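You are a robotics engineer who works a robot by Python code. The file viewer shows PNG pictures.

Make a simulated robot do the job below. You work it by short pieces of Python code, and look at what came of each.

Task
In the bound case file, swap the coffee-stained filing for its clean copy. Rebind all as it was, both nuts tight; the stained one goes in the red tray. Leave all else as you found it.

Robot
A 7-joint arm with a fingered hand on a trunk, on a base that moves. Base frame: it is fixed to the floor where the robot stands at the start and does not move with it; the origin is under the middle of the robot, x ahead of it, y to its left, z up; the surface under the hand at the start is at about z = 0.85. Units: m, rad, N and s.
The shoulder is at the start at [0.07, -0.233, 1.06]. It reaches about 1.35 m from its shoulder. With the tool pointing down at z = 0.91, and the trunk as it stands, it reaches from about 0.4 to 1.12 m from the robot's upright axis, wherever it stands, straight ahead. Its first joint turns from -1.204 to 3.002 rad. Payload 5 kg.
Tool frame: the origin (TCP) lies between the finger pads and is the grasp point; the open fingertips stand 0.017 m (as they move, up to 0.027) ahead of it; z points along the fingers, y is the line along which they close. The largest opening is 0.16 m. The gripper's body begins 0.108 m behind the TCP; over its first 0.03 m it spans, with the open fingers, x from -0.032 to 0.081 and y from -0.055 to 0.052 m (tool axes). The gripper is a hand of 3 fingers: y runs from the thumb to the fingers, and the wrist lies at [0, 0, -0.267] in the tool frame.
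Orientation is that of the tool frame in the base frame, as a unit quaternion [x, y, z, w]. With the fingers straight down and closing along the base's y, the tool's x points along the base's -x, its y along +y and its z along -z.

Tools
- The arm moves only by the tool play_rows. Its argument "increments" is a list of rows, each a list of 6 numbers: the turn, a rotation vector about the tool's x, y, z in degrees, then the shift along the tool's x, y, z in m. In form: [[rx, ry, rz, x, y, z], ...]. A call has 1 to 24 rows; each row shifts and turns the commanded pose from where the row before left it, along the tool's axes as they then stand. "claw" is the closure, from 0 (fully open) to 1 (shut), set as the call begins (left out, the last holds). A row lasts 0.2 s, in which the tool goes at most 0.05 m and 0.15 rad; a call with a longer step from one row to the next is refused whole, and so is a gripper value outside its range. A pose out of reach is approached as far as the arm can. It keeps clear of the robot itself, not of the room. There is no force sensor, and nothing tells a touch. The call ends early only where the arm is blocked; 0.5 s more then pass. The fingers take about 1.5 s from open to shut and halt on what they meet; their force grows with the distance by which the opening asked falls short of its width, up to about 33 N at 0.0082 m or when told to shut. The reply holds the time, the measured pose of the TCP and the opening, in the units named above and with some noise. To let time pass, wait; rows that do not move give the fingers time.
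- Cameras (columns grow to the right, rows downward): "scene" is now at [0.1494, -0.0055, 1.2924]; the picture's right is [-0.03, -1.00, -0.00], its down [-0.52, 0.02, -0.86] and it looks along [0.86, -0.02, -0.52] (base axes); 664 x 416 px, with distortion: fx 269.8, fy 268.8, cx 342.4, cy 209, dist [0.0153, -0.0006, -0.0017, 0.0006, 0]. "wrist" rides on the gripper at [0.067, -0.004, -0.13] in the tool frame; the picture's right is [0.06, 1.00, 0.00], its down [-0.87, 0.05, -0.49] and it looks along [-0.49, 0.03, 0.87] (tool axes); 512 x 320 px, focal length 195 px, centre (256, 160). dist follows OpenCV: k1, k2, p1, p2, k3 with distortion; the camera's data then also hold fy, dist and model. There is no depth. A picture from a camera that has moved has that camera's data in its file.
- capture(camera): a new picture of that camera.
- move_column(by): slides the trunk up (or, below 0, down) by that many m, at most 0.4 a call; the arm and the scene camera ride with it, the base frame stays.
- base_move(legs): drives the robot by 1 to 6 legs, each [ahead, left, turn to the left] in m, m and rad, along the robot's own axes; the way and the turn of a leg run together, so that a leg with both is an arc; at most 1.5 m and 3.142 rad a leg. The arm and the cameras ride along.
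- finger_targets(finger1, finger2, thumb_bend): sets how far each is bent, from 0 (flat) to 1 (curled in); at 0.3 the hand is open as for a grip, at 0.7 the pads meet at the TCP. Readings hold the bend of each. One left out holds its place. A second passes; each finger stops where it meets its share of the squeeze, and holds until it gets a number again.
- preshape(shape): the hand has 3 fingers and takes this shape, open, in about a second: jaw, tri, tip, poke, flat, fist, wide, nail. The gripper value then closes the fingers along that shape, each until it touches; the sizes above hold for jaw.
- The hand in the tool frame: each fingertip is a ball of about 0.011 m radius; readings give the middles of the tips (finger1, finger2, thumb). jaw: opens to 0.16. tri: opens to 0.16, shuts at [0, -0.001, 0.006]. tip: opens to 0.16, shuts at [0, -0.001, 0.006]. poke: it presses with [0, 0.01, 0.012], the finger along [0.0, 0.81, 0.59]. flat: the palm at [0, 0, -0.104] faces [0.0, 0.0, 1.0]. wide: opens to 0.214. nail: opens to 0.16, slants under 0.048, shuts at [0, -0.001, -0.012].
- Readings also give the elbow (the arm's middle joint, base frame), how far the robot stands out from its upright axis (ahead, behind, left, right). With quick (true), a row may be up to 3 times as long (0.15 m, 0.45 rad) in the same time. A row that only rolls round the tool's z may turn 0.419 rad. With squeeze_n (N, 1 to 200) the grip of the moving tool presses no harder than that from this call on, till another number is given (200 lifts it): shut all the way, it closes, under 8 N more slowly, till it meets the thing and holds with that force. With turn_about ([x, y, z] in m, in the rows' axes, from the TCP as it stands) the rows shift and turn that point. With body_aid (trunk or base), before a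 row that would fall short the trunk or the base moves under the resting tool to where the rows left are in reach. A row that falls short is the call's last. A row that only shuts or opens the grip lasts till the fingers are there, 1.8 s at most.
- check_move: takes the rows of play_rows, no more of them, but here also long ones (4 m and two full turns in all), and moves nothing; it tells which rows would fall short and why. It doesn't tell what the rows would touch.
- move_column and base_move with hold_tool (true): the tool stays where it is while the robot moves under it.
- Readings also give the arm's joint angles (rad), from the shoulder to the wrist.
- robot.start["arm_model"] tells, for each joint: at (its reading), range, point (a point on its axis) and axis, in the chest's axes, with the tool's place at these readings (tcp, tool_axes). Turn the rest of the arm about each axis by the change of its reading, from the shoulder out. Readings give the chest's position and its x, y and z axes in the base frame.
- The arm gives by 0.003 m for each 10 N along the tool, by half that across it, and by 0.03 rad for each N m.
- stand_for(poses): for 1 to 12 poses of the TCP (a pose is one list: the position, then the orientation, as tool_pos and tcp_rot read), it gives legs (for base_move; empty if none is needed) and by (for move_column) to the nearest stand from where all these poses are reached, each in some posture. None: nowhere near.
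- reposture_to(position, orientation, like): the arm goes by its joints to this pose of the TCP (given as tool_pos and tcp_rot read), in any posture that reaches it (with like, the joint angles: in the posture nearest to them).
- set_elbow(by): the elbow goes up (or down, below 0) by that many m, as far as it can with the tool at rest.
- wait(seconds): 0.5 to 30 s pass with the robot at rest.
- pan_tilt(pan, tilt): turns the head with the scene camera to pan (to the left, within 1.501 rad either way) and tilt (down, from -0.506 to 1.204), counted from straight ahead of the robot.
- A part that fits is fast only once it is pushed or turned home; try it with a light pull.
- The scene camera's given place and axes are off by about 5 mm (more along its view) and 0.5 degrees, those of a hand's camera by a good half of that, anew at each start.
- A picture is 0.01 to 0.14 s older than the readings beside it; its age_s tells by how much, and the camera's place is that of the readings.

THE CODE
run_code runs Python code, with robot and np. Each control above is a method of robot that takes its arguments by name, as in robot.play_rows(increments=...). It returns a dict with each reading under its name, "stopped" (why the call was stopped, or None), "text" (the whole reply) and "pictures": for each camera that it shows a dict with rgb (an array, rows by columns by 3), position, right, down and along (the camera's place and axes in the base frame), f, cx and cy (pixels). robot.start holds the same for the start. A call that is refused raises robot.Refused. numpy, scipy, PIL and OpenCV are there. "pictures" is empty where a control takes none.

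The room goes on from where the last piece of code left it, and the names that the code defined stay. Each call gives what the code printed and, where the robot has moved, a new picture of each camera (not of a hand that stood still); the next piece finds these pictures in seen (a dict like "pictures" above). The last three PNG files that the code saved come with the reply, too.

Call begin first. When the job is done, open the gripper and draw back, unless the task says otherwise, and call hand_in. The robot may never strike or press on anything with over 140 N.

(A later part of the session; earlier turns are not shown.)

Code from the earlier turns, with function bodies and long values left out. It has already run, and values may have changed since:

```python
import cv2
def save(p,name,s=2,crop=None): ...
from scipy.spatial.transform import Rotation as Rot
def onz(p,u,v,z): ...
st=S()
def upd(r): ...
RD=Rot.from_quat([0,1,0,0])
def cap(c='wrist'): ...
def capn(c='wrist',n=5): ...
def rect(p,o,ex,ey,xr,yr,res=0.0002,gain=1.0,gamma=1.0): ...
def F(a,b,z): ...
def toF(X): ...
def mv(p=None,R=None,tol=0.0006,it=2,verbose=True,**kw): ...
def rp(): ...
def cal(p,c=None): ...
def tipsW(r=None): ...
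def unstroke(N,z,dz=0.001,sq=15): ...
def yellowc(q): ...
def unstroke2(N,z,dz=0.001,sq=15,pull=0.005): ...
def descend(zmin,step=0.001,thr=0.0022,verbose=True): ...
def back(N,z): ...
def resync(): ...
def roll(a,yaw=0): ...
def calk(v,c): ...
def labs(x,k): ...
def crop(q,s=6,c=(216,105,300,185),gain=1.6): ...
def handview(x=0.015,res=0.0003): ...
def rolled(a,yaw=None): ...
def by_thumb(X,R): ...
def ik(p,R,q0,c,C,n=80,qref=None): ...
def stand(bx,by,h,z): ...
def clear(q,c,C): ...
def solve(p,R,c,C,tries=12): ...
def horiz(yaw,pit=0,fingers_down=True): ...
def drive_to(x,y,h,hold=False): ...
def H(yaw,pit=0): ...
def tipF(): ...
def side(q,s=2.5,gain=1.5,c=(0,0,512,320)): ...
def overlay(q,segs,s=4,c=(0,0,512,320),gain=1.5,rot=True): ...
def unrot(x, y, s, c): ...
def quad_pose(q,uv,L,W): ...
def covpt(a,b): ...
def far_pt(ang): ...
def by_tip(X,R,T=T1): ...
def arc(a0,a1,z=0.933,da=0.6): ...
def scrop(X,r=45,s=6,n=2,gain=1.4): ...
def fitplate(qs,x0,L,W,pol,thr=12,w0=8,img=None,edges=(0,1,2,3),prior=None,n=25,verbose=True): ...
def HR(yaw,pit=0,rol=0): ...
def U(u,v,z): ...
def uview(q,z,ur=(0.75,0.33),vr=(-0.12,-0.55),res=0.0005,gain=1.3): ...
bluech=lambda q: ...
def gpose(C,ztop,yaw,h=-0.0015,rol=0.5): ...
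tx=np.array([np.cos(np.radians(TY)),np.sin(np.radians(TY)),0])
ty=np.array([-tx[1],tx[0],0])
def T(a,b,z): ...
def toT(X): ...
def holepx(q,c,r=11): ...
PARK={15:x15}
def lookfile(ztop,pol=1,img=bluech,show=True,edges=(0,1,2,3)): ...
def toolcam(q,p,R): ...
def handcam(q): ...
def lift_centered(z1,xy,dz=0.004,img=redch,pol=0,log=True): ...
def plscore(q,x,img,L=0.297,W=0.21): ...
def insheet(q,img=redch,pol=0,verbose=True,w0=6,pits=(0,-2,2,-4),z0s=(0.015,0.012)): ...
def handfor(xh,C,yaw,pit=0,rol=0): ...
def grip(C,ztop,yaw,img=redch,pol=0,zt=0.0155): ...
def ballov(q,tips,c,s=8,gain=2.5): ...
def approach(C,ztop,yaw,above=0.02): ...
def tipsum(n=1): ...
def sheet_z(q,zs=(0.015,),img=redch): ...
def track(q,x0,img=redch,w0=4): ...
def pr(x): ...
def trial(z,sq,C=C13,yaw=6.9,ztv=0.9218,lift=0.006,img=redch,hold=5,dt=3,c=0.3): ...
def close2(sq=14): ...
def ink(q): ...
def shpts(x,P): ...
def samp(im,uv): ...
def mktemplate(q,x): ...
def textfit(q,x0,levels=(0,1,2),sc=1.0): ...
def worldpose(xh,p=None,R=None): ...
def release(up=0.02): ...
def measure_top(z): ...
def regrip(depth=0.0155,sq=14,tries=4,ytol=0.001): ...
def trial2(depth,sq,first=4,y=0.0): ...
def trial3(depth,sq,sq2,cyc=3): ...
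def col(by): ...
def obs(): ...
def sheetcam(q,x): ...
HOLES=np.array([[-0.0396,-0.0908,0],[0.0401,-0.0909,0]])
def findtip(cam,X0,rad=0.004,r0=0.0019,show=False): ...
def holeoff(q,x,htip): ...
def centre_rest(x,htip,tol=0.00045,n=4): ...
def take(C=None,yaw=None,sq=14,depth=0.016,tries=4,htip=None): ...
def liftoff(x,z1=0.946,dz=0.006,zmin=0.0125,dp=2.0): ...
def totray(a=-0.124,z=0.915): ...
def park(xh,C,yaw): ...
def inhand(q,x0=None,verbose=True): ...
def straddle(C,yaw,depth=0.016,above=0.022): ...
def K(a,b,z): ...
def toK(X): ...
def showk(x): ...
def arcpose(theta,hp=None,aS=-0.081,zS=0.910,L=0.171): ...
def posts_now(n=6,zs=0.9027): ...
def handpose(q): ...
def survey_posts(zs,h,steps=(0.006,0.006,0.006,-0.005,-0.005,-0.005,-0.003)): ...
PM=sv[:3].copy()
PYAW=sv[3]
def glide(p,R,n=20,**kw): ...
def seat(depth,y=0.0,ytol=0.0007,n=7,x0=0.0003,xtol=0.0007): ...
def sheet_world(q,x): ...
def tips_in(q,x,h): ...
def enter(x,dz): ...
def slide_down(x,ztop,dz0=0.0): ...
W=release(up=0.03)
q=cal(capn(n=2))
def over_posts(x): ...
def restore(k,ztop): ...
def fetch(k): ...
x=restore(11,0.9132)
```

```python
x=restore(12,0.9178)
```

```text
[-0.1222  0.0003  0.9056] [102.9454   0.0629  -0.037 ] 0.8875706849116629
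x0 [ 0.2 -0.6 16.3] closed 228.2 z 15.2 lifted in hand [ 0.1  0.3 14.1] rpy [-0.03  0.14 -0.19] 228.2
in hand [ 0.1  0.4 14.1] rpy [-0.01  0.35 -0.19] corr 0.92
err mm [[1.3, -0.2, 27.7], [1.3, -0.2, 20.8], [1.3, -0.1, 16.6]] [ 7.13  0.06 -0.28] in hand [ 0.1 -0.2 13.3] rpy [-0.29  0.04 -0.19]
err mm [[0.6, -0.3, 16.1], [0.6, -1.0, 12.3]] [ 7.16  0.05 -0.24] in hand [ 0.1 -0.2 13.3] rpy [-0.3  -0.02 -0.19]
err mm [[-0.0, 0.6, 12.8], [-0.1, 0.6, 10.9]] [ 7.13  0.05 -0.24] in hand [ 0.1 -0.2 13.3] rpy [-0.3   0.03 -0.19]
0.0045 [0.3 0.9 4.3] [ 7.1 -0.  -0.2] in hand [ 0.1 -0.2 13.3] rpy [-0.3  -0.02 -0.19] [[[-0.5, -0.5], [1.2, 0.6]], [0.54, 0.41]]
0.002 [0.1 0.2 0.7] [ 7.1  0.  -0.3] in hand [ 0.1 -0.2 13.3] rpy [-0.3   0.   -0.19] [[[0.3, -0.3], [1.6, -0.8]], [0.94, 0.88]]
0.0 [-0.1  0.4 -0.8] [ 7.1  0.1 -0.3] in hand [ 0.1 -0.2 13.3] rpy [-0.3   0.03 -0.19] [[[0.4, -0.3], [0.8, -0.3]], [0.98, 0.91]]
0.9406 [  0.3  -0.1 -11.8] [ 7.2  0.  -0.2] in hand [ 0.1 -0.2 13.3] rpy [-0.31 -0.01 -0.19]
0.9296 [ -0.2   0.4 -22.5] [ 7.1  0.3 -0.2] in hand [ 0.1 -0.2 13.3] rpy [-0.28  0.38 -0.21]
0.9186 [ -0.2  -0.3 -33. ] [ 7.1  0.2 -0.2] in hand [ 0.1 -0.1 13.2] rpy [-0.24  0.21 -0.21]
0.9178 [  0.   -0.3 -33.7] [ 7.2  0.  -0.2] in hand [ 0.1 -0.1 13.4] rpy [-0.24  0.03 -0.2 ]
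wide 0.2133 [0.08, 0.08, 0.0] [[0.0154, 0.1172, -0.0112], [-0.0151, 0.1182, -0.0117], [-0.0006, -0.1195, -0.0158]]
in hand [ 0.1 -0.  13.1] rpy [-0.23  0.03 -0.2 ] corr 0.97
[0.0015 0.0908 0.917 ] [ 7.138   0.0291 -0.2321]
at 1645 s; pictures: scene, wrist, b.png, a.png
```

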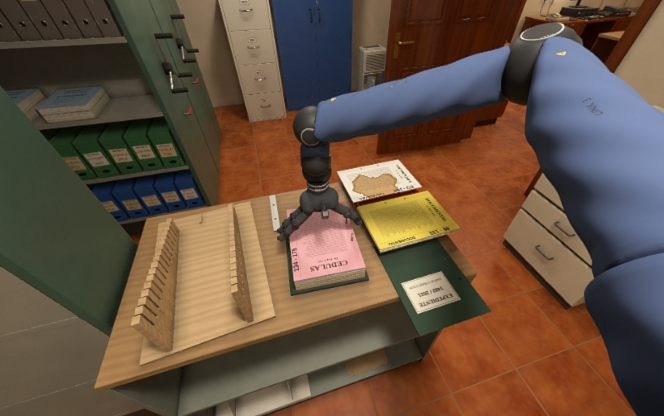

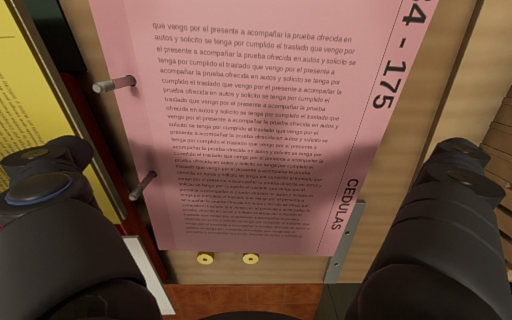

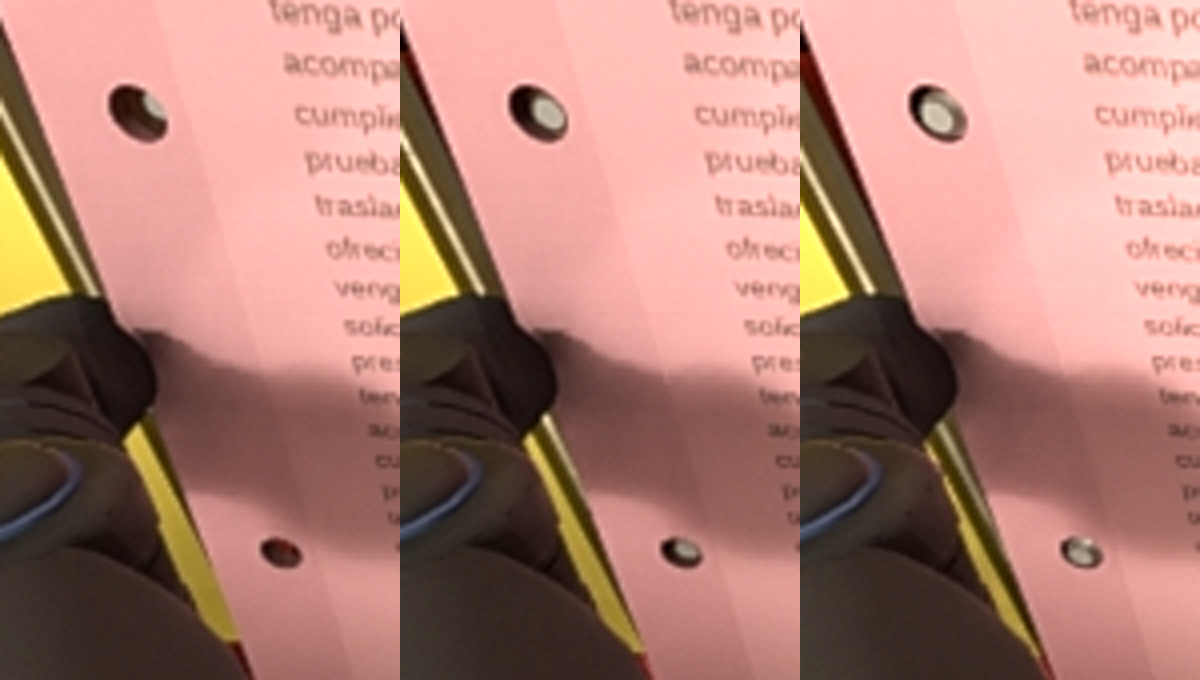

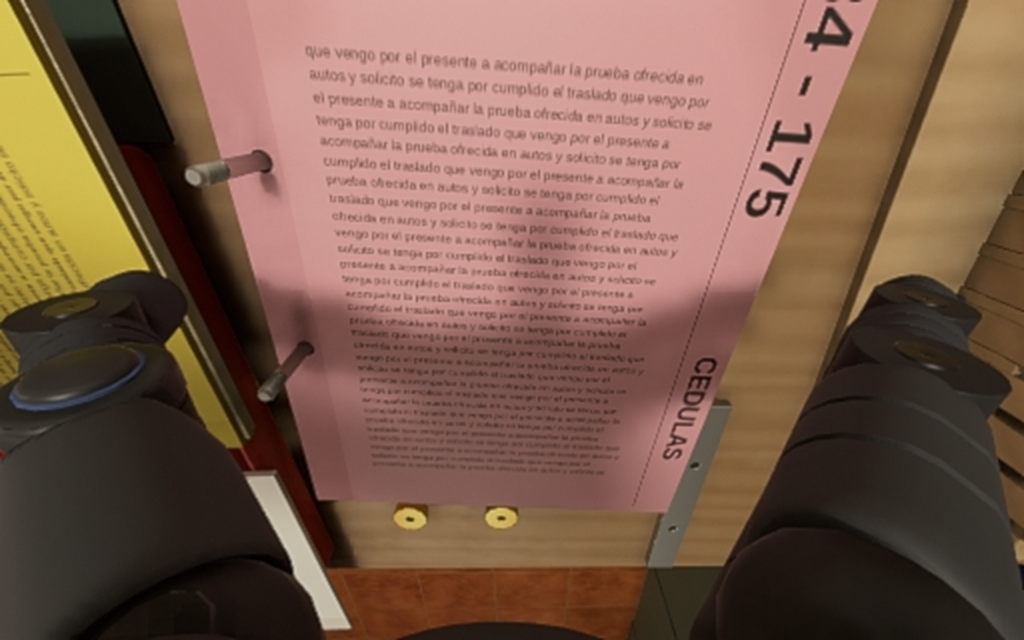

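```python
x=restore(13,0.9226)
```

```text
[-0.1216 -0.0034  0.901 ] [102.6011   0.0706  -0.0902] 0.8864848873511247
x0 [-0.1  0.3 16.6] closed 229.5 z 15.6 lifted in hand [-0.2  0.1 15. ] rpy [0.01 0.5  0.27] 228.8
in hand [-0.2  0.1 15. ] rpy [0.01 0.51 0.27] corr 0.93
err mm [[0.9, -0.9, 26.7], [0.7, -1.5, 22.1], [1.7, -0.4, 16.1]] [ 6.83 -1.17 -0.06] in hand [-0.1  0.1 14.4] rpy [-0.12 -0.53  0.27]
err mm [[-0.5, -0.5, 15.9], [-0.3, 0.4, 12.5]] [ 6.82  0.08 -0.29] in hand [-0.1  0.1 14.3] rpy [-0.13 -0.67  0.27]
0.0045 [-0.7 -0.4  5. ] [ 6.8  0.1 -0.3] in hand [-0.1  0.1 14.3] rpy [-0.11 -0.5   0.27] [[[0.3, -0.3], [2.9, 1.2]], [0.6, 0.44]]
0.002 [-1.   0.2  3. ] [ 6.8  0.  -0.2] in hand [-0.1  0.1 14.3] rpy [-0.12 -0.56  0.27] [[[0.2, -0.2], [0.4, 0.0]], [0.75, 0.64]]
0.0 [-1.4 -0.8  0.5] [ 6.8  0.1 -0.3] in hand [-0.1  0.1 14.3] rpy [-0.12 -0.56  0.27] [[[0.4, 0.5], [0.1, 0.7]], [0.99, 0.97]]
0.9406 [ -0.8  -0.5 -11.7] [ 6.8  0.1 -0.3] in hand [-0.1  0.3 14. ] rpy [-0.18 -0.48  0.25]
0.9296 [ -1.1  -0.5 -21.7] [ 6.8 -0.1 -0.4] in hand [-0.1  0.3 13.9] rpy [-0.26 -0.63  0.25]
0.9226 [  0.   -0.1 -28.5] [ 6.8  0.  -0.4] in hand [-0.1  0.3 13.9] rpy [-0.21 -0.51  0.24]
wide 0.2123 [0.1, 0.09, 0.0] [[0.0145, 0.1156, -0.01], [-0.0148, 0.1167, -0.0095], [0.0001, -0.1169, -0.0145]]
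in hand [-0.2  0.4 14. ] rpy [-0.05 -0.5   0.26] corr 0.97
[0.0016 0.0922 0.9228] [ 6.8017  0.0866 -0.2433]
at 1680 s; pictures: scene, wrist, b.png, a.png
```

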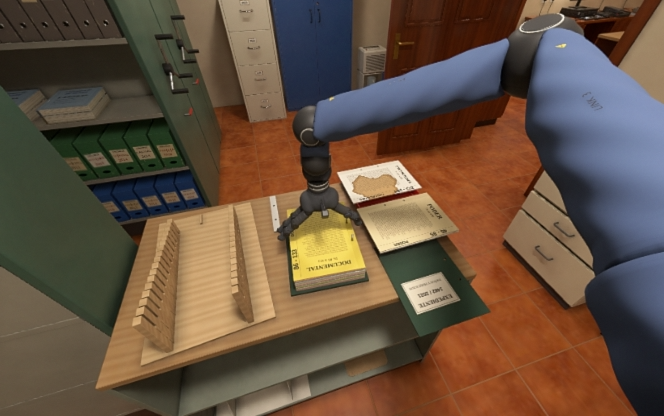

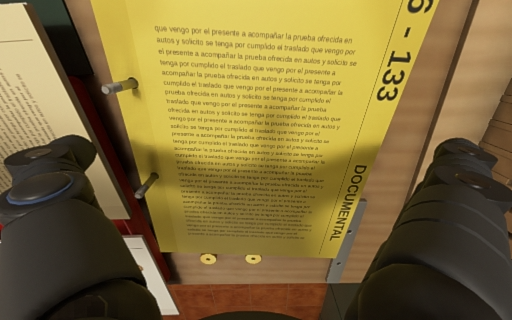

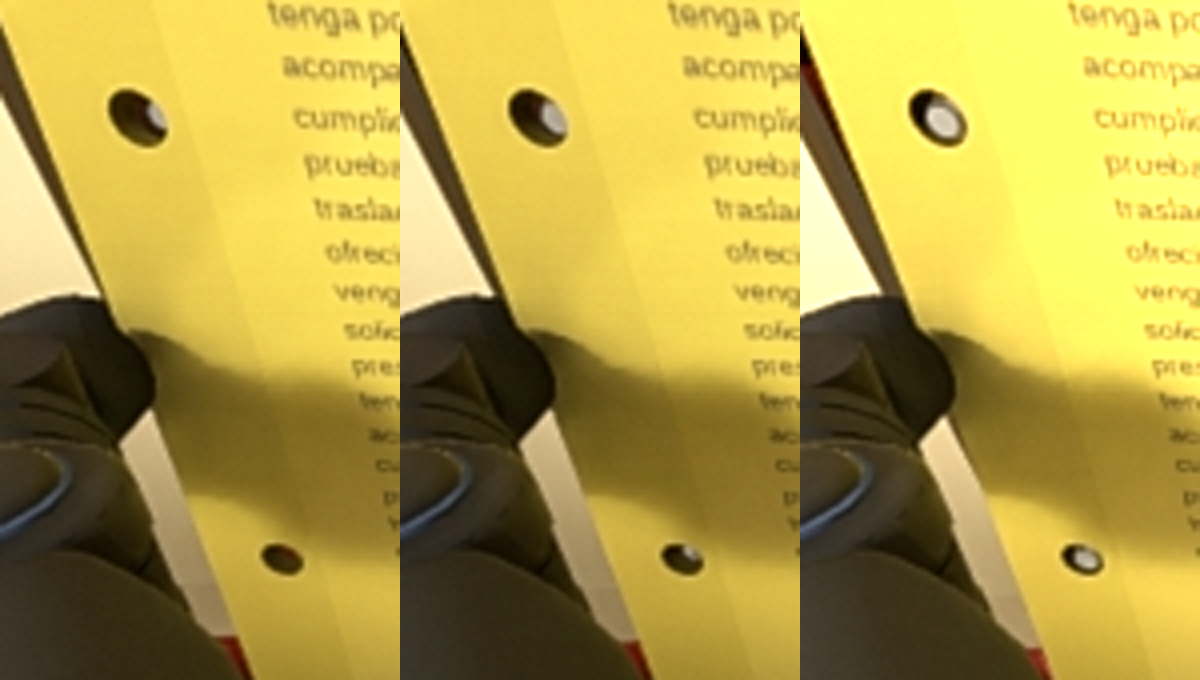

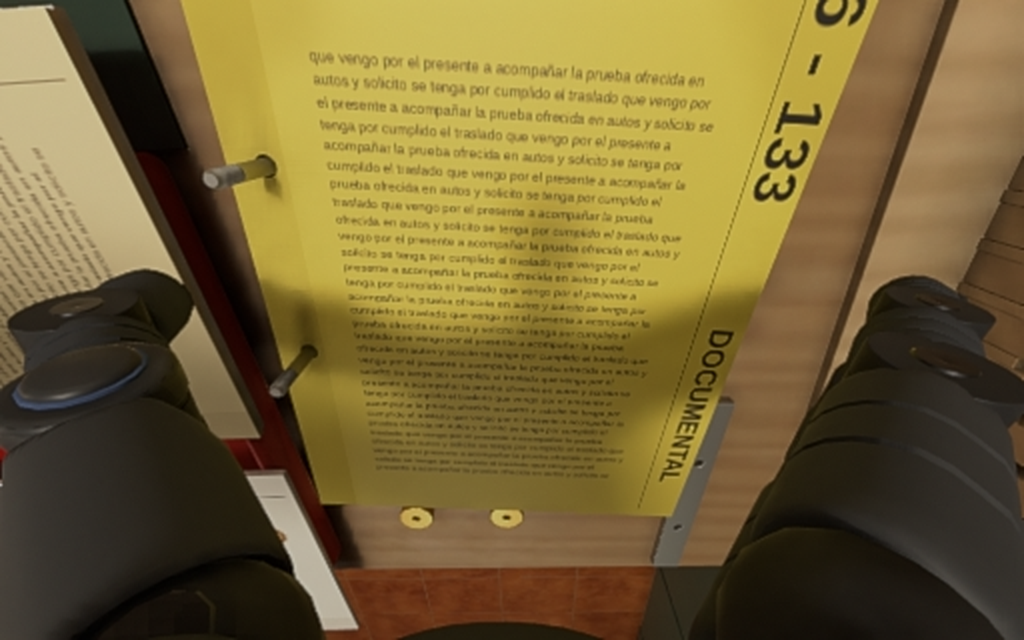

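```python
x=restore(14,0.9270)
```

```text
[-0.123  -0.0007  0.8969] [103.2184  -0.057   -0.0306] 0.8915574704444137
x0 [ 0.5 -0.2 16.6] closed 230.2 z 15.6 lifted in hand [ 0.5 -0.2 14.7] rpy [-0.39 -0.09 -0.24] 230.2
in hand [ 0.5 -0.2 14.6] rpy [-0.42 -0.56 -0.24] corr 0.93
err mm [[1.6, 0.6, 25.7], [1.0, 0.7, 21.2], [0.8, -1.2, 17.3]] [7.21 0.12 0.11] in hand [ 0.5 -0.9 14.3] rpy [-0.47  0.83 -0.29]
err mm [[-0.8, -0.2, 17.4], [-0.7, 0.4, 12.2]] [ 7.21  0.76 -0.09] in hand [ 0.5 -0.7 14.3] rpy [-0.45  0.86 -0.29]
0.0045 [0.  0.4 3.9] [ 7.2  1.3 -0. ] in hand [ 0.5  0.  13.9] rpy [-0.4   1.29 -0.29] [[[-0.1, -0.2], [2.2, -2.3]], [0.52, 0.63]]
0.002 [-0.6  0.3  1.5] [ 7.3  0.8 -0. ] in hand [ 0.5 -0.4 13.6] rpy [-0.45  0.92 -0.28] [[[0.5, -0.4], [1.6, -1.3]], [0.9, 0.94]]
0.0 [ 0.3 -0.3 -1.2] [ 7.2  0.8 -0.1] in hand [ 0.5 -0.4 13.6] rpy [-0.45  0.86 -0.28] [[[-0.3, 0.4], [0.4, -0.6]], [0.99, 0.93]]
0.9406 [ -0.8   0.5 -10.8] [ 7.2  0.8 -0. ] in hand [ 0.5 -0.4 13.5] rpy [-0.45  0.9  -0.28]
0.9296 [ -0.3  -0.4 -22.3] [ 7.2  0.6 -0.1] in hand [ 0.5 -0.3 13.4] rpy [-0.45  0.75 -0.28]
0.927 [  0.4   0.7 -25.4] [ 7.3 -0.  -0.2] in hand [ 0.5 -0.3 13.5] rpy [-0.52  0.06 -0.29]
wide 0.2138 [0.09, 0.1, 0.0] [[0.0152, 0.1173, -0.0098], [-0.0151, 0.1162, -0.0098], [-0.0001, -0.1183, -0.0136]]
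in hand [ 0.5 -0.3 13.2] rpy [-0.65  0.06 -0.27] corr 0.97
[0.0015 0.0914 0.9258] [ 7.2991 -0.0828 -0.1949]
at 1714 s; pictures: scene, wrist, b.png, a.png
```

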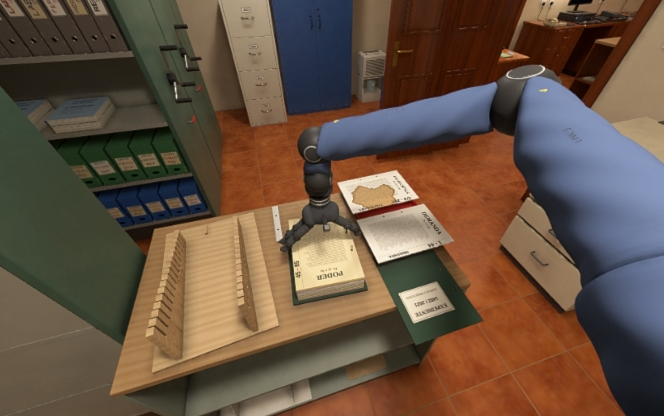

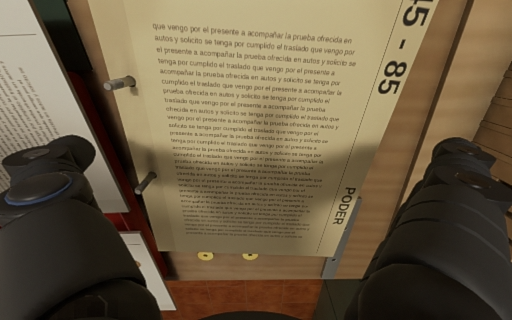

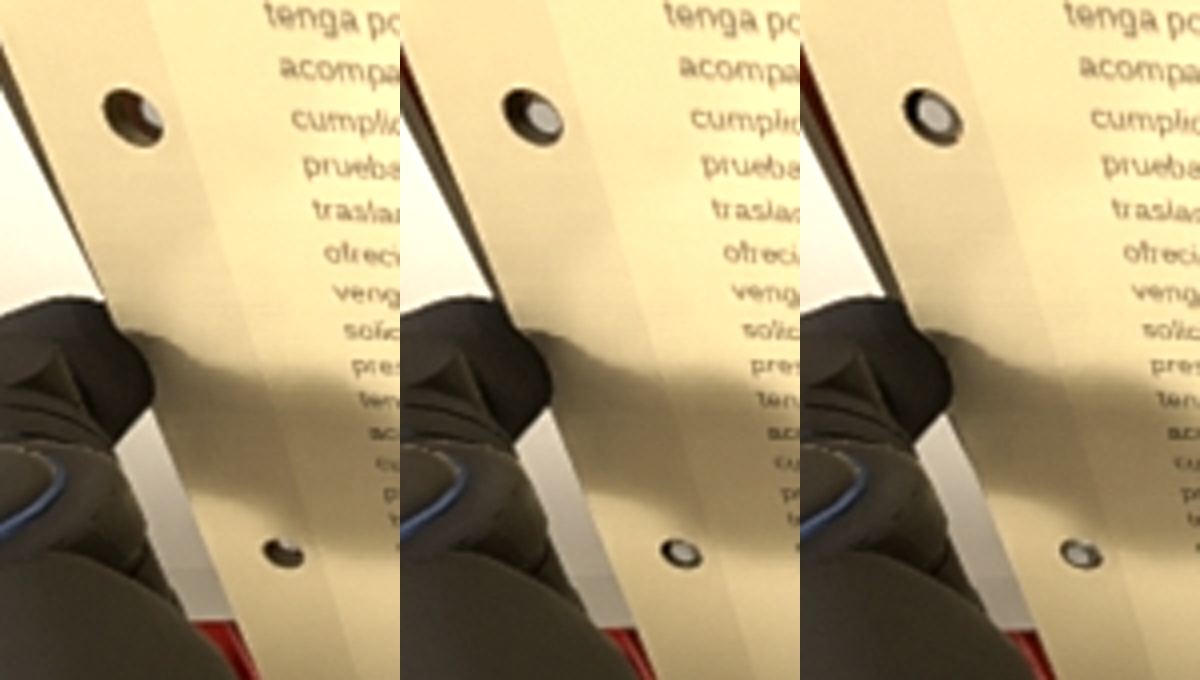

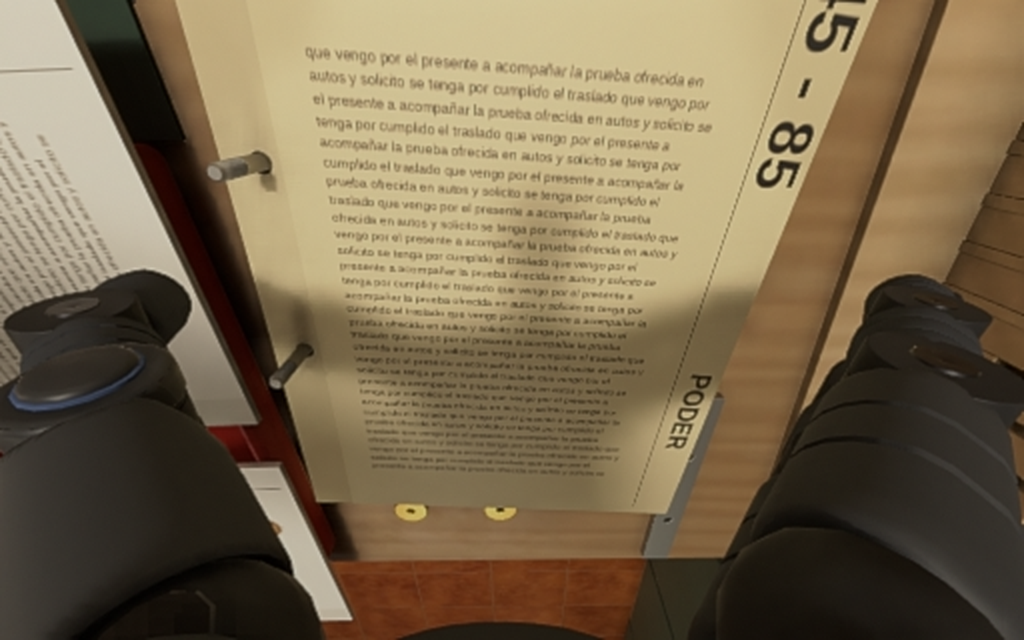

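```python
print(st.r['chest position'],st.r['joint angles'])
x=restore(15,0.9316)
```

```text
[0.0085, 0.0918, 1.4443] [1.592, 0.342, -1.894, 1.726, -1.25, -0.033, 1.239]
[-0.1246 -0.0018  0.8929] [102.8429  -0.0482  -0.0802] 0.8882904268166291
x0 [-0.2  0.7 16.1] closed 229.0 z 15.1 lifted in hand [-0.2  0.3 14.4] rpy [-0.1   0.12  0.1 ] 229.0
in hand [-0.2  0.3 14.4] rpy [-0.11  0.13  0.1 ] corr 0.94
err mm [[0.6, 1.2, 26.9], [-0.1, 0.3, 22.2], [-0.1, 1.8, 17.9]] [ 7.08 -0.66 -0.16] in hand [-0.2 -0.6 13.4] rpy [-0.16 -0.18  0.1 ]
err mm [[-0.8, 0.2, 17.8], [-0.6, 0.5, 12.8]] [ 6.92 -0.6  -0.14] in hand [-0.2 -0.6 13.4] rpy [-0.16 -0.17  0.1 ]
0.0045 [-1.1 -0.3  4.7] [ 6.9 -0.7 -0.1] in hand [-0.2 -0.6 13.3] rpy [-0.16 -0.13  0.1 ] [[[0.9, -2.5], [-0.6, -3.0]], [0.48, 0.43]]
0.002 [ 0.1 -0.   1.1] [ 6.9 -0.6 -0.2] in hand [-0.2 -0.6 13.3] rpy [-0.16 -0.13  0.1 ] [[[0.5, -0.8], [1.3, -1.1]], [0.99, 0.82]]
0.0 [-0.1  1.  -0.9] [ 6.9 -0.6 -0.1] in hand [-0.2 -0.6 13.3] rpy [-0.16 -0.14  0.1 ] [[[0.3, -0.8], [0.4, -0.1]], [0.96, 0.91]]
0.9406 [ -1.5   0.1 -10.8] [ 7.  -0.6 -0.2] in hand [-0.2 -0.6 13.3] rpy [-0.16 -0.15  0.1 ]
0.9316 [ -1.8  -0.3 -20.3] [ 6.9  0.  -0.2] in hand [-0.2 -0.5 13.2] rpy [-0.19  0.49  0.11]
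wide 0.2139 [0.08, 0.08, 0.0] [[0.015, 0.1183, -0.0115], [-0.0146, 0.1182, -0.0109], [0.0003, -0.1202, -0.0155]]
in hand [-0.2 -0.4 13.4] rpy [-0.26  0.52  0.11] corr 0.97
[-0.0001  0.0921  0.9313] [ 6.8728  0.0595 -0.2844]
at 1749 s; pictures: scene, wrist, b.png, a.png
```

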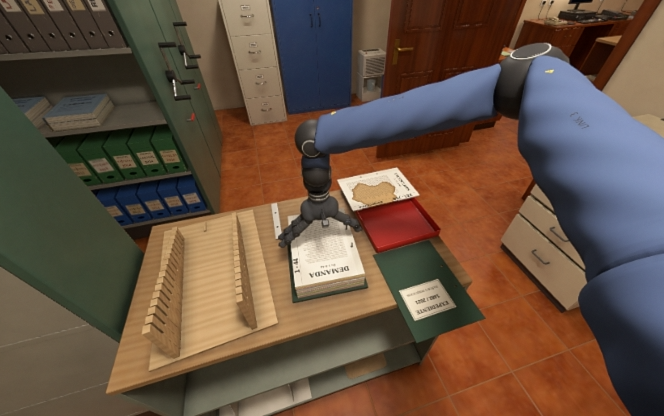

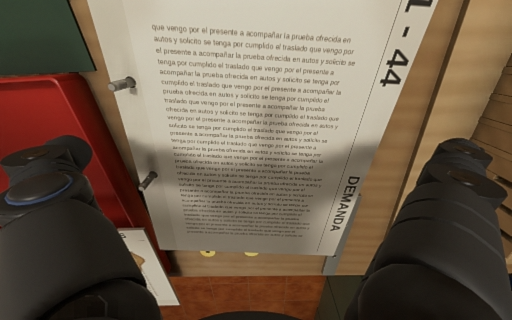

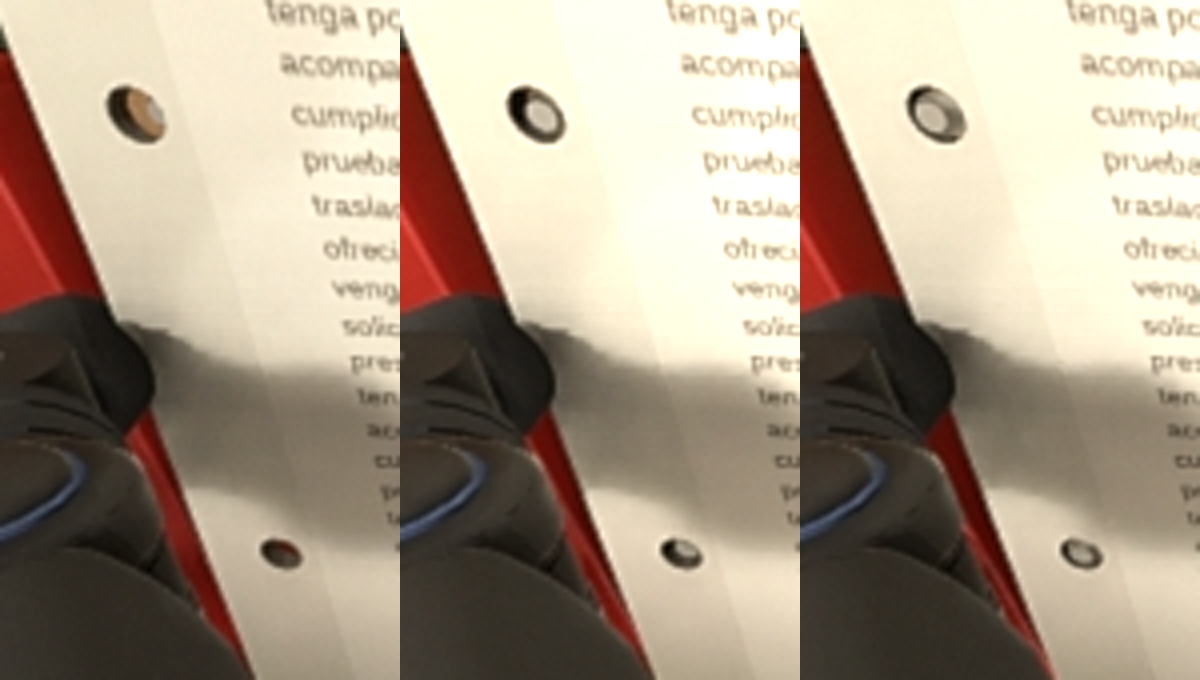

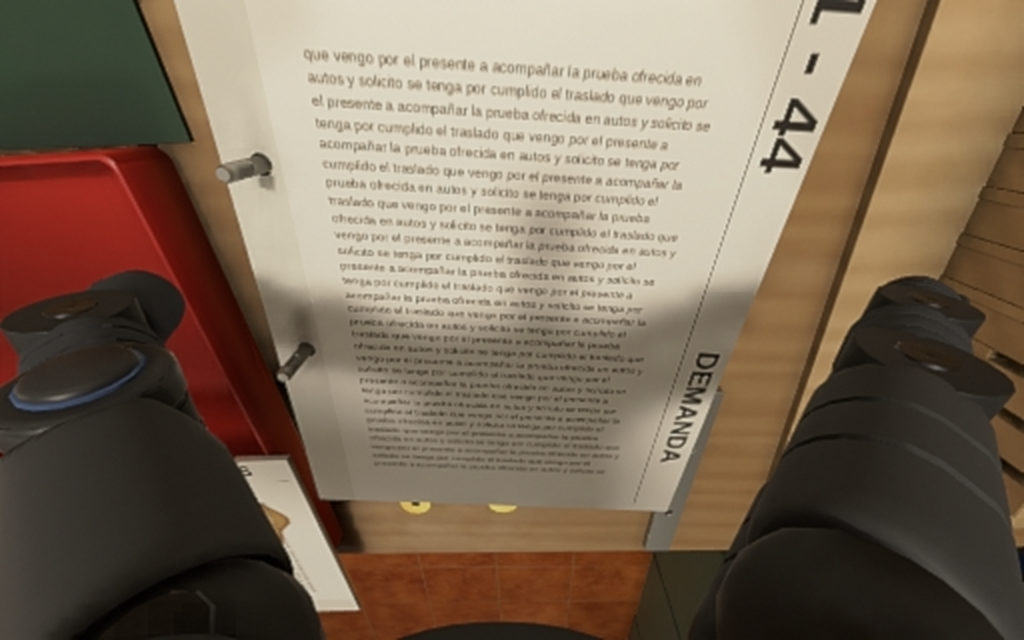

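```python
col(1.385-st.r['chest position'][2])
mv(np.r_[st.dp[:2],1.0],it=0,step=0.02,verbose=False)
glide(T(-0.09,0.0,0.99),rolled(0.3,13),n=14)
t1=cal(capn(n=3));save(t1,'a.png',s=2.5)
glide(T(-0.04,0.06,0.97),rolled(0.3,13),n=8)
t2=cal(capn(n=3))
glide(T(-0.04,-0.06,0.97),rolled(0.3,13),n=10)
t3=cal(capn(n=3))
def tview(q,z,ar=(0.04,-0.2),br=(0.16,-0.16),res=0.0003,gain=1.5):
    im=rect(q,T(0,0,z),ty,tx,br,ar,res=res,gain=gain).copy()
    for b in np.arange(-0.15,0.151,0.01):
        c=int(round((br[0]-b)/res));cv2.line(im,(c,0),(c,14 if round(b*100)%5==0 else 7),(0,255,255),1)
        if round(b*100)%5==0: cv2.putText(im,'%.2f'%b,(c-16,26),cv2.FONT_HERSHEY_SIMPLEX,0.4,(0,255,255),1)
    return im
save(np.vstack([tview(q,0.8885,ar=(0.03,-0.09)) for q in(t1,t2,t3)]),'b.png',s=1)
```

```text
at 1759 s; pictures: scene, wrist, a.png, b.png
```

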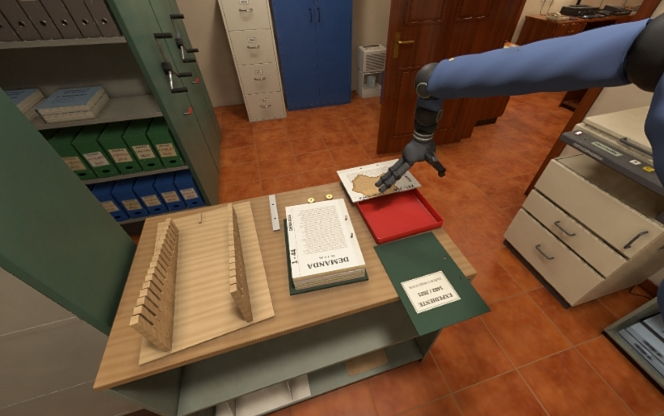

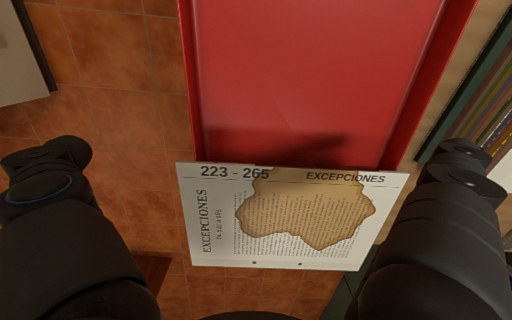

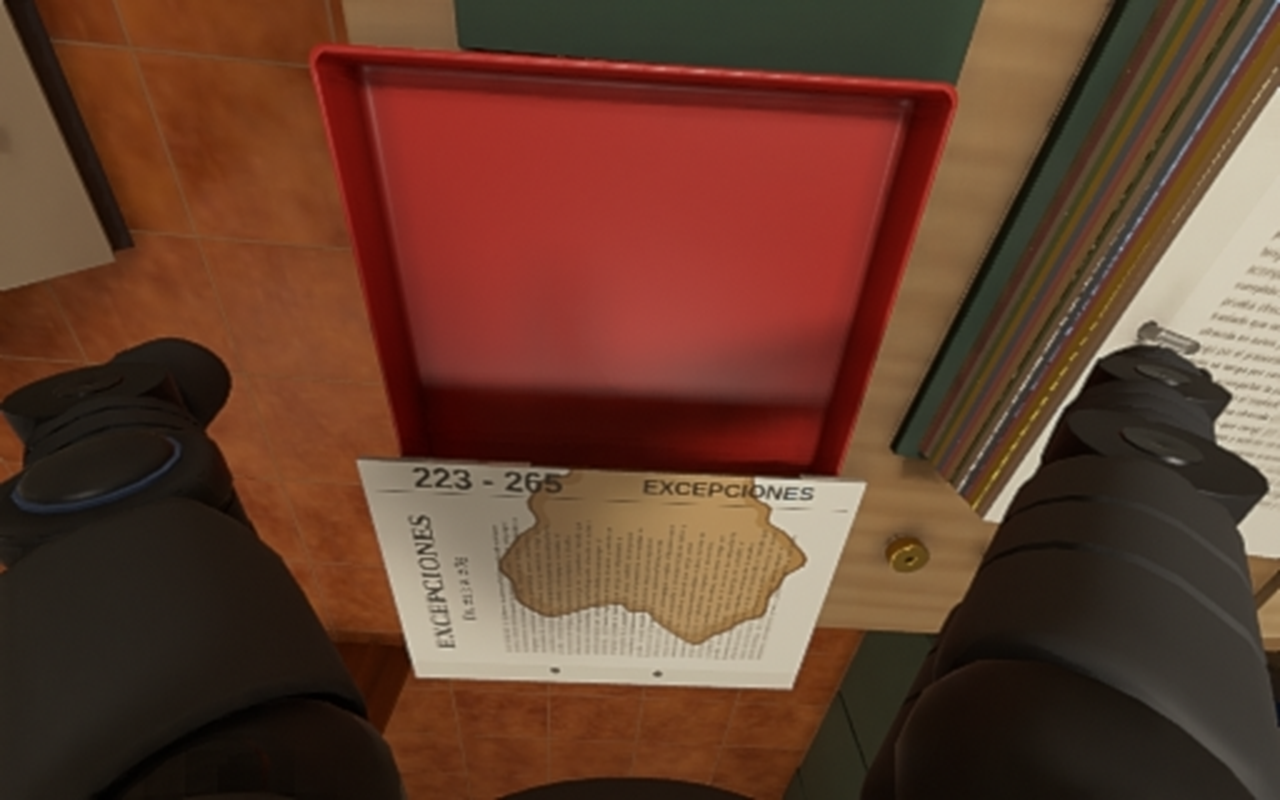

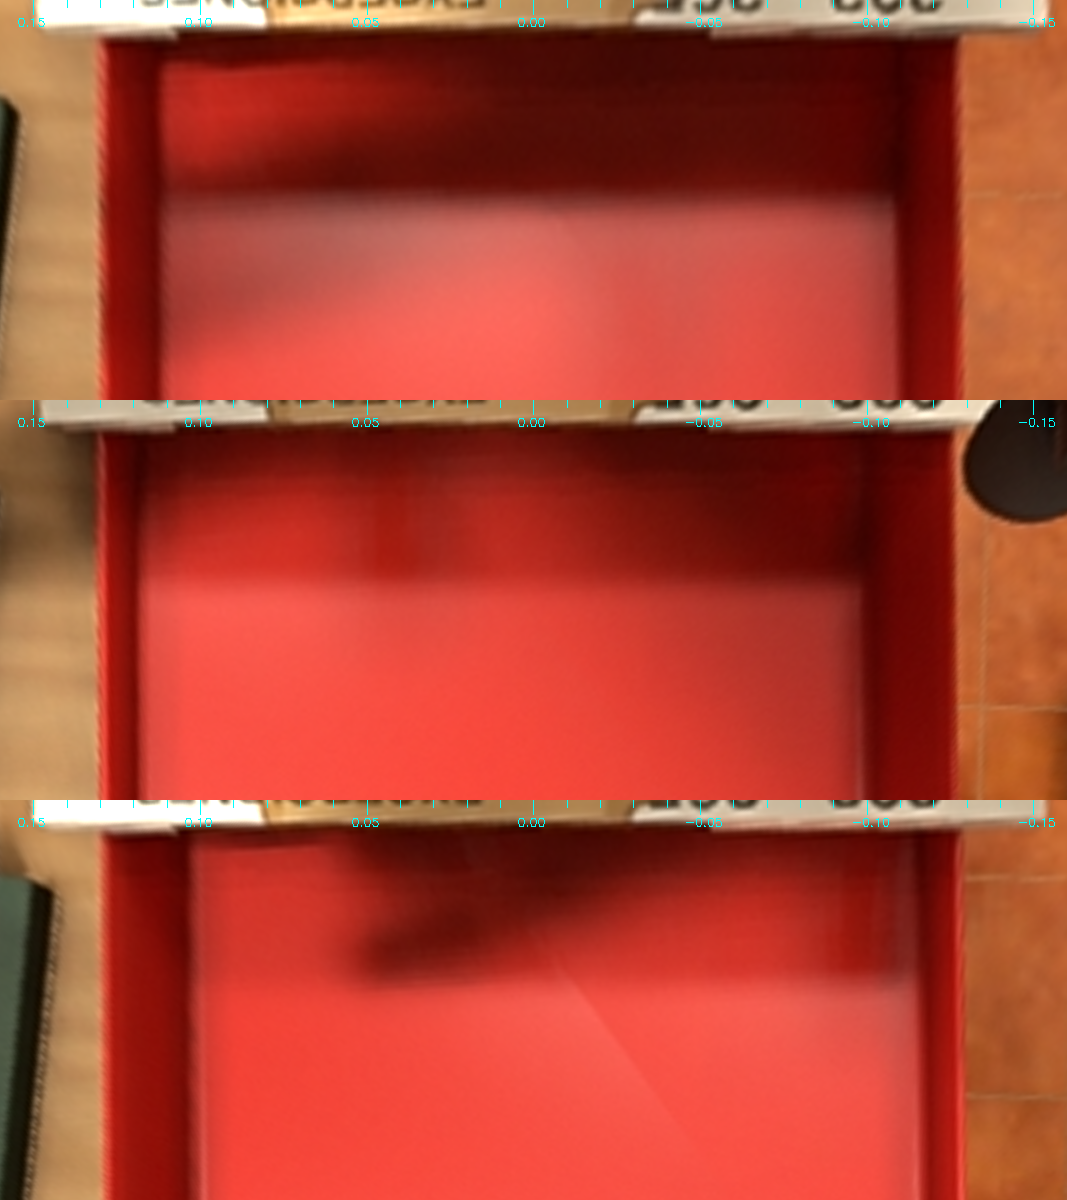

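```python
print([np.round(toT(onz(t1,u/2.5,v/2.5,0.8885)),4) for u,v in((330,44),(640,61),(940,83),(312,70),(957,100))])
mv(np.r_[st.dp[:2],0.975],it=0,verbose=False)
glide(T(0.125,-0.02,0.96),rolled(0.3,103),n=20)
q=cal(capn(n=2));xc,c=textfit(q,np.r_[PARK[10][0],0,0,np.radians(103)],levels=(0,1,2),sc=0.7);eu=Rot.from_rotvec(xc[3:]).as_euler('ZYX',degrees=True);print(toT(xc[:3]),eu,c)
assert c>0.6
straddle(xc[:3],eu[0],depth=0.0163,above=0.03)
x=take(depth=0.0163)
col(0.012);x=inhand(cal(cap()),x)
assert x[2]>0.013
col(0.012)
tips=np.array(st.r['fingertips']);yo=(tips[:2,1].mean()+tips[2,1])/2
glide(T(0.0,0.0005-yo,0.905),rolled(0.2,13.1),n=22)
q=cal(cap());x=inhand(q,x);rp();print([np.round(toT(t),4) for t in tipsW()]);save(q,'a.png',s=2.5)
```

```text
[array([-0.176 , -0.1196,  0.8885]), array([-0.178 , -0.    ,  0.8885]), array([-0.1781,  0.1203,  0.8885]), array([-0.1671, -0.1287,  0.8885]), array([-0.1729,  0.1293,  0.8885])]
[ 0.1271 -0.0026  0.8935] [103.0599   0.1141  -0.105 ] 0.7354272300818966
x0 [ 0.6 -0.2 16.1] closed 228.8 z 14.9 lifted in hand [ 0.6  0.5 14.2] rpy [-0.21  0.14 -0.  ] 228.8
in hand [ 0.6  0.6 14.1] rpy [-0.22 -0.08 -0.01] corr 0.80
in hand [ 0.6 -0.3 14. ] rpy [-0.3  -0.66 -0.02] corr 0.82
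t 1781.5 p [ 0.9169 -0.18    0.9037] err [ 0.3 -2.9 -1.3] rerr [ 0.16 -0.12  0.45] off [-0.5 -4.5 -5.3] gap 0.2065 q [1.627, 0.545, -1.948, 1.288, -1.241, 0.138, 0.515]
[array([-0.0162,  0.113 ,  0.9134]), array([0.0144, 0.1118, 0.9133]), array([ 0.0013, -0.1173,  0.9155])]
at 1782 s; pictures: scene, wrist, a.png
```

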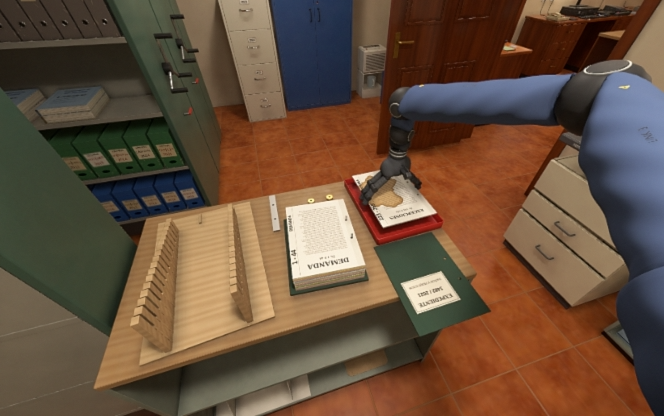

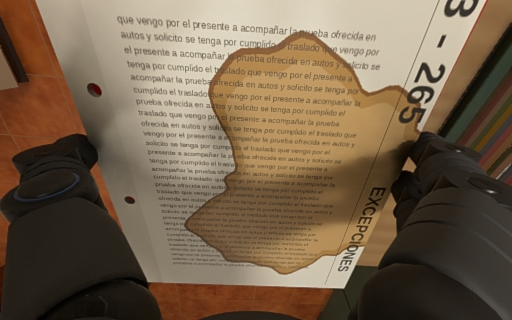

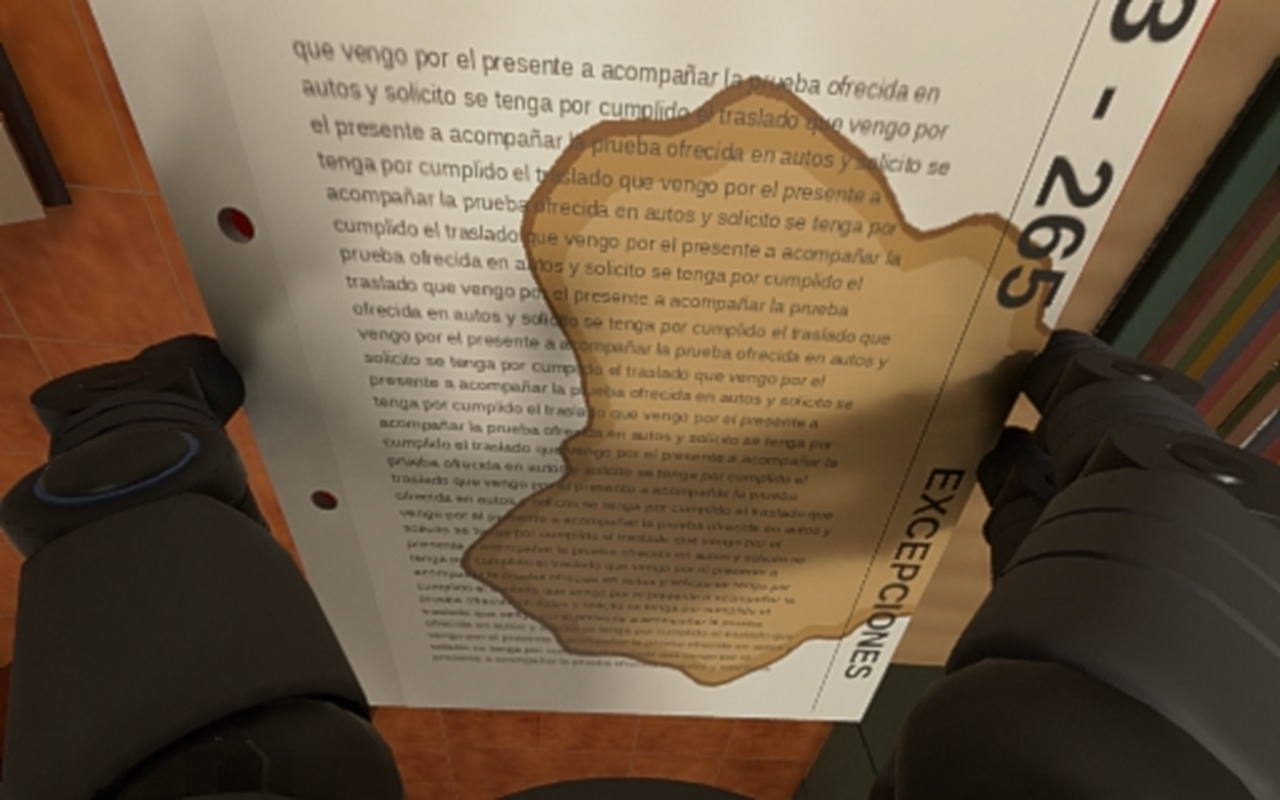

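```python
mv(st.dp+0.0032*ty-0.003*tx,it=0,verbose=False)
col(-0.014);col(-0.008)
q=cal(cap());x=inhand(q,x);rp();print([np.round(toT(t),4) for t in tipsW()])
h=handcam(q)
im=rect(h,[0,0,0.8885-st.p[2]],[0,1,0],[1,0,0],(0.15,-0.15),(0.15,-0.09),res=0.0003,gain=1.5).copy()
for b in(-0.13,0.13): c=int(round((0.15-b)/0.0003));cv2.line(im,(c,0),(c,799),(0,255,255),1)
save(im,'a.png',s=1)
```

```text
in hand [ 0.6  0.1 13.3] rpy [-0.37  0.8  -0.04] corr 0.81
t 1784.0 p [ 0.9099 -0.1764  0.881 ] err [-3.  -1.7 -2. ] rerr [ 0.03 -0.02 -0.  ] off [-0.5 -4.5 -5.3] gap 0.2077 q [1.634, 0.545, -1.953, 1.304, -1.243, 0.138, 0.538]
[array([-0.0213,  0.118 ,  0.89  ]), array([0.0089, 0.1174, 0.8895]), array([-0.0059, -0.1109,  0.8925])]
at 1784 s; pictures: scene, wrist, a.png
```

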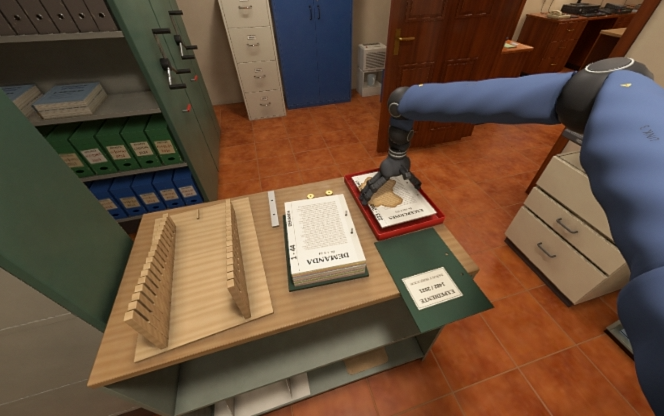

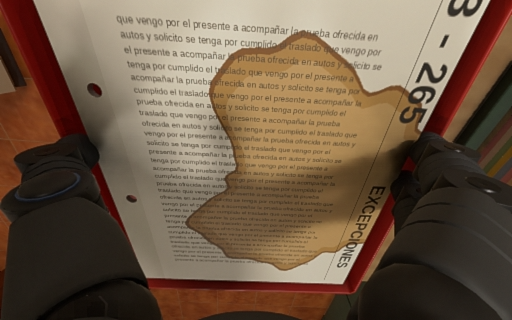

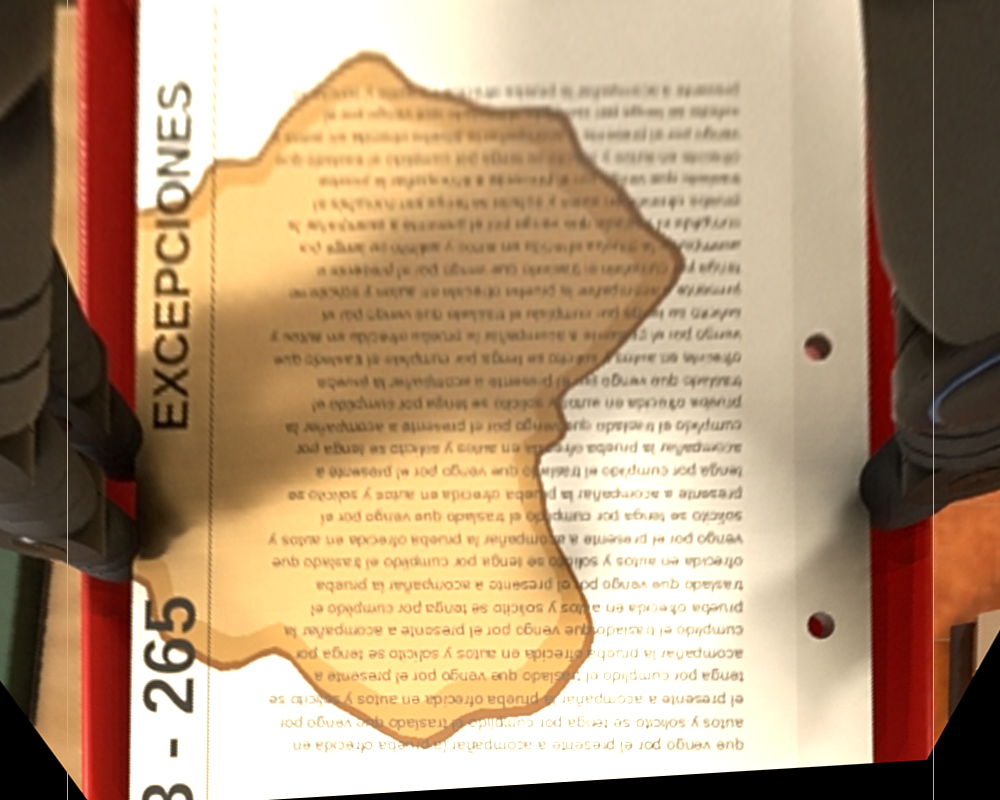

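```python
mv(st.dp-0.0015*ty,it=0,verbose=False)
z0=st.p[2];tot=0;ims=[]
for by in(-0.006,-0.006,-0.006,-0.005):
    col(by);tot+=by;q=cal(cap());x=inhand(q,x,verbose=False);ims.append(q)
    print(round(tot,4),round(st.p[2]-z0,4),np.round((st.R*st.dR.inv()).as_rotvec(degrees=True),2),tipsum(),pr(x),np.round(toT(st.p),4))
    if st.p[2]-z0-tot>0.004: print('resistance');break
save(ims[-1],'a.png',s=2.5)
save(scrop(T(0,0,0.87),r=55,s=8,gain=1.1),'s.png',s=1)
```

```text
-0.006 -0.0045 [-0.07 -0.15  0.11] [ 113.9  113.3 -115.   228.6] in hand [ 0.6  0.1 13.2] rpy [-0.4   0.93 -0.04] [-0.0055  0.0021  0.8764]
-0.012 -0.0092 [-0.07 -0.15  0.11] [ 113.9  113.3 -115.   228.6] in hand [ 0.6  0.1 13.2] rpy [-0.42  0.88 -0.04] [-0.0042  0.0011  0.8717]
-0.018 -0.0173 [-0.08 -0.03  0.11] [ 113.9  113.3 -115.   228.6] in hand [ 0.6  0.1 13.2] rpy [-0.42  0.8  -0.04] [-0.0057  0.0013  0.8636]
-0.023 -0.022 [-0.08 -0.03  0.11] [ 113.6  113.3 -115.   228.4] in hand [ 0.6  0.1 13.1] rpy [-0.43  0.69 -0.04] [-0.0051  0.0017  0.8589]
at 1788 s; pictures: scene, wrist, a.png, s.png
```

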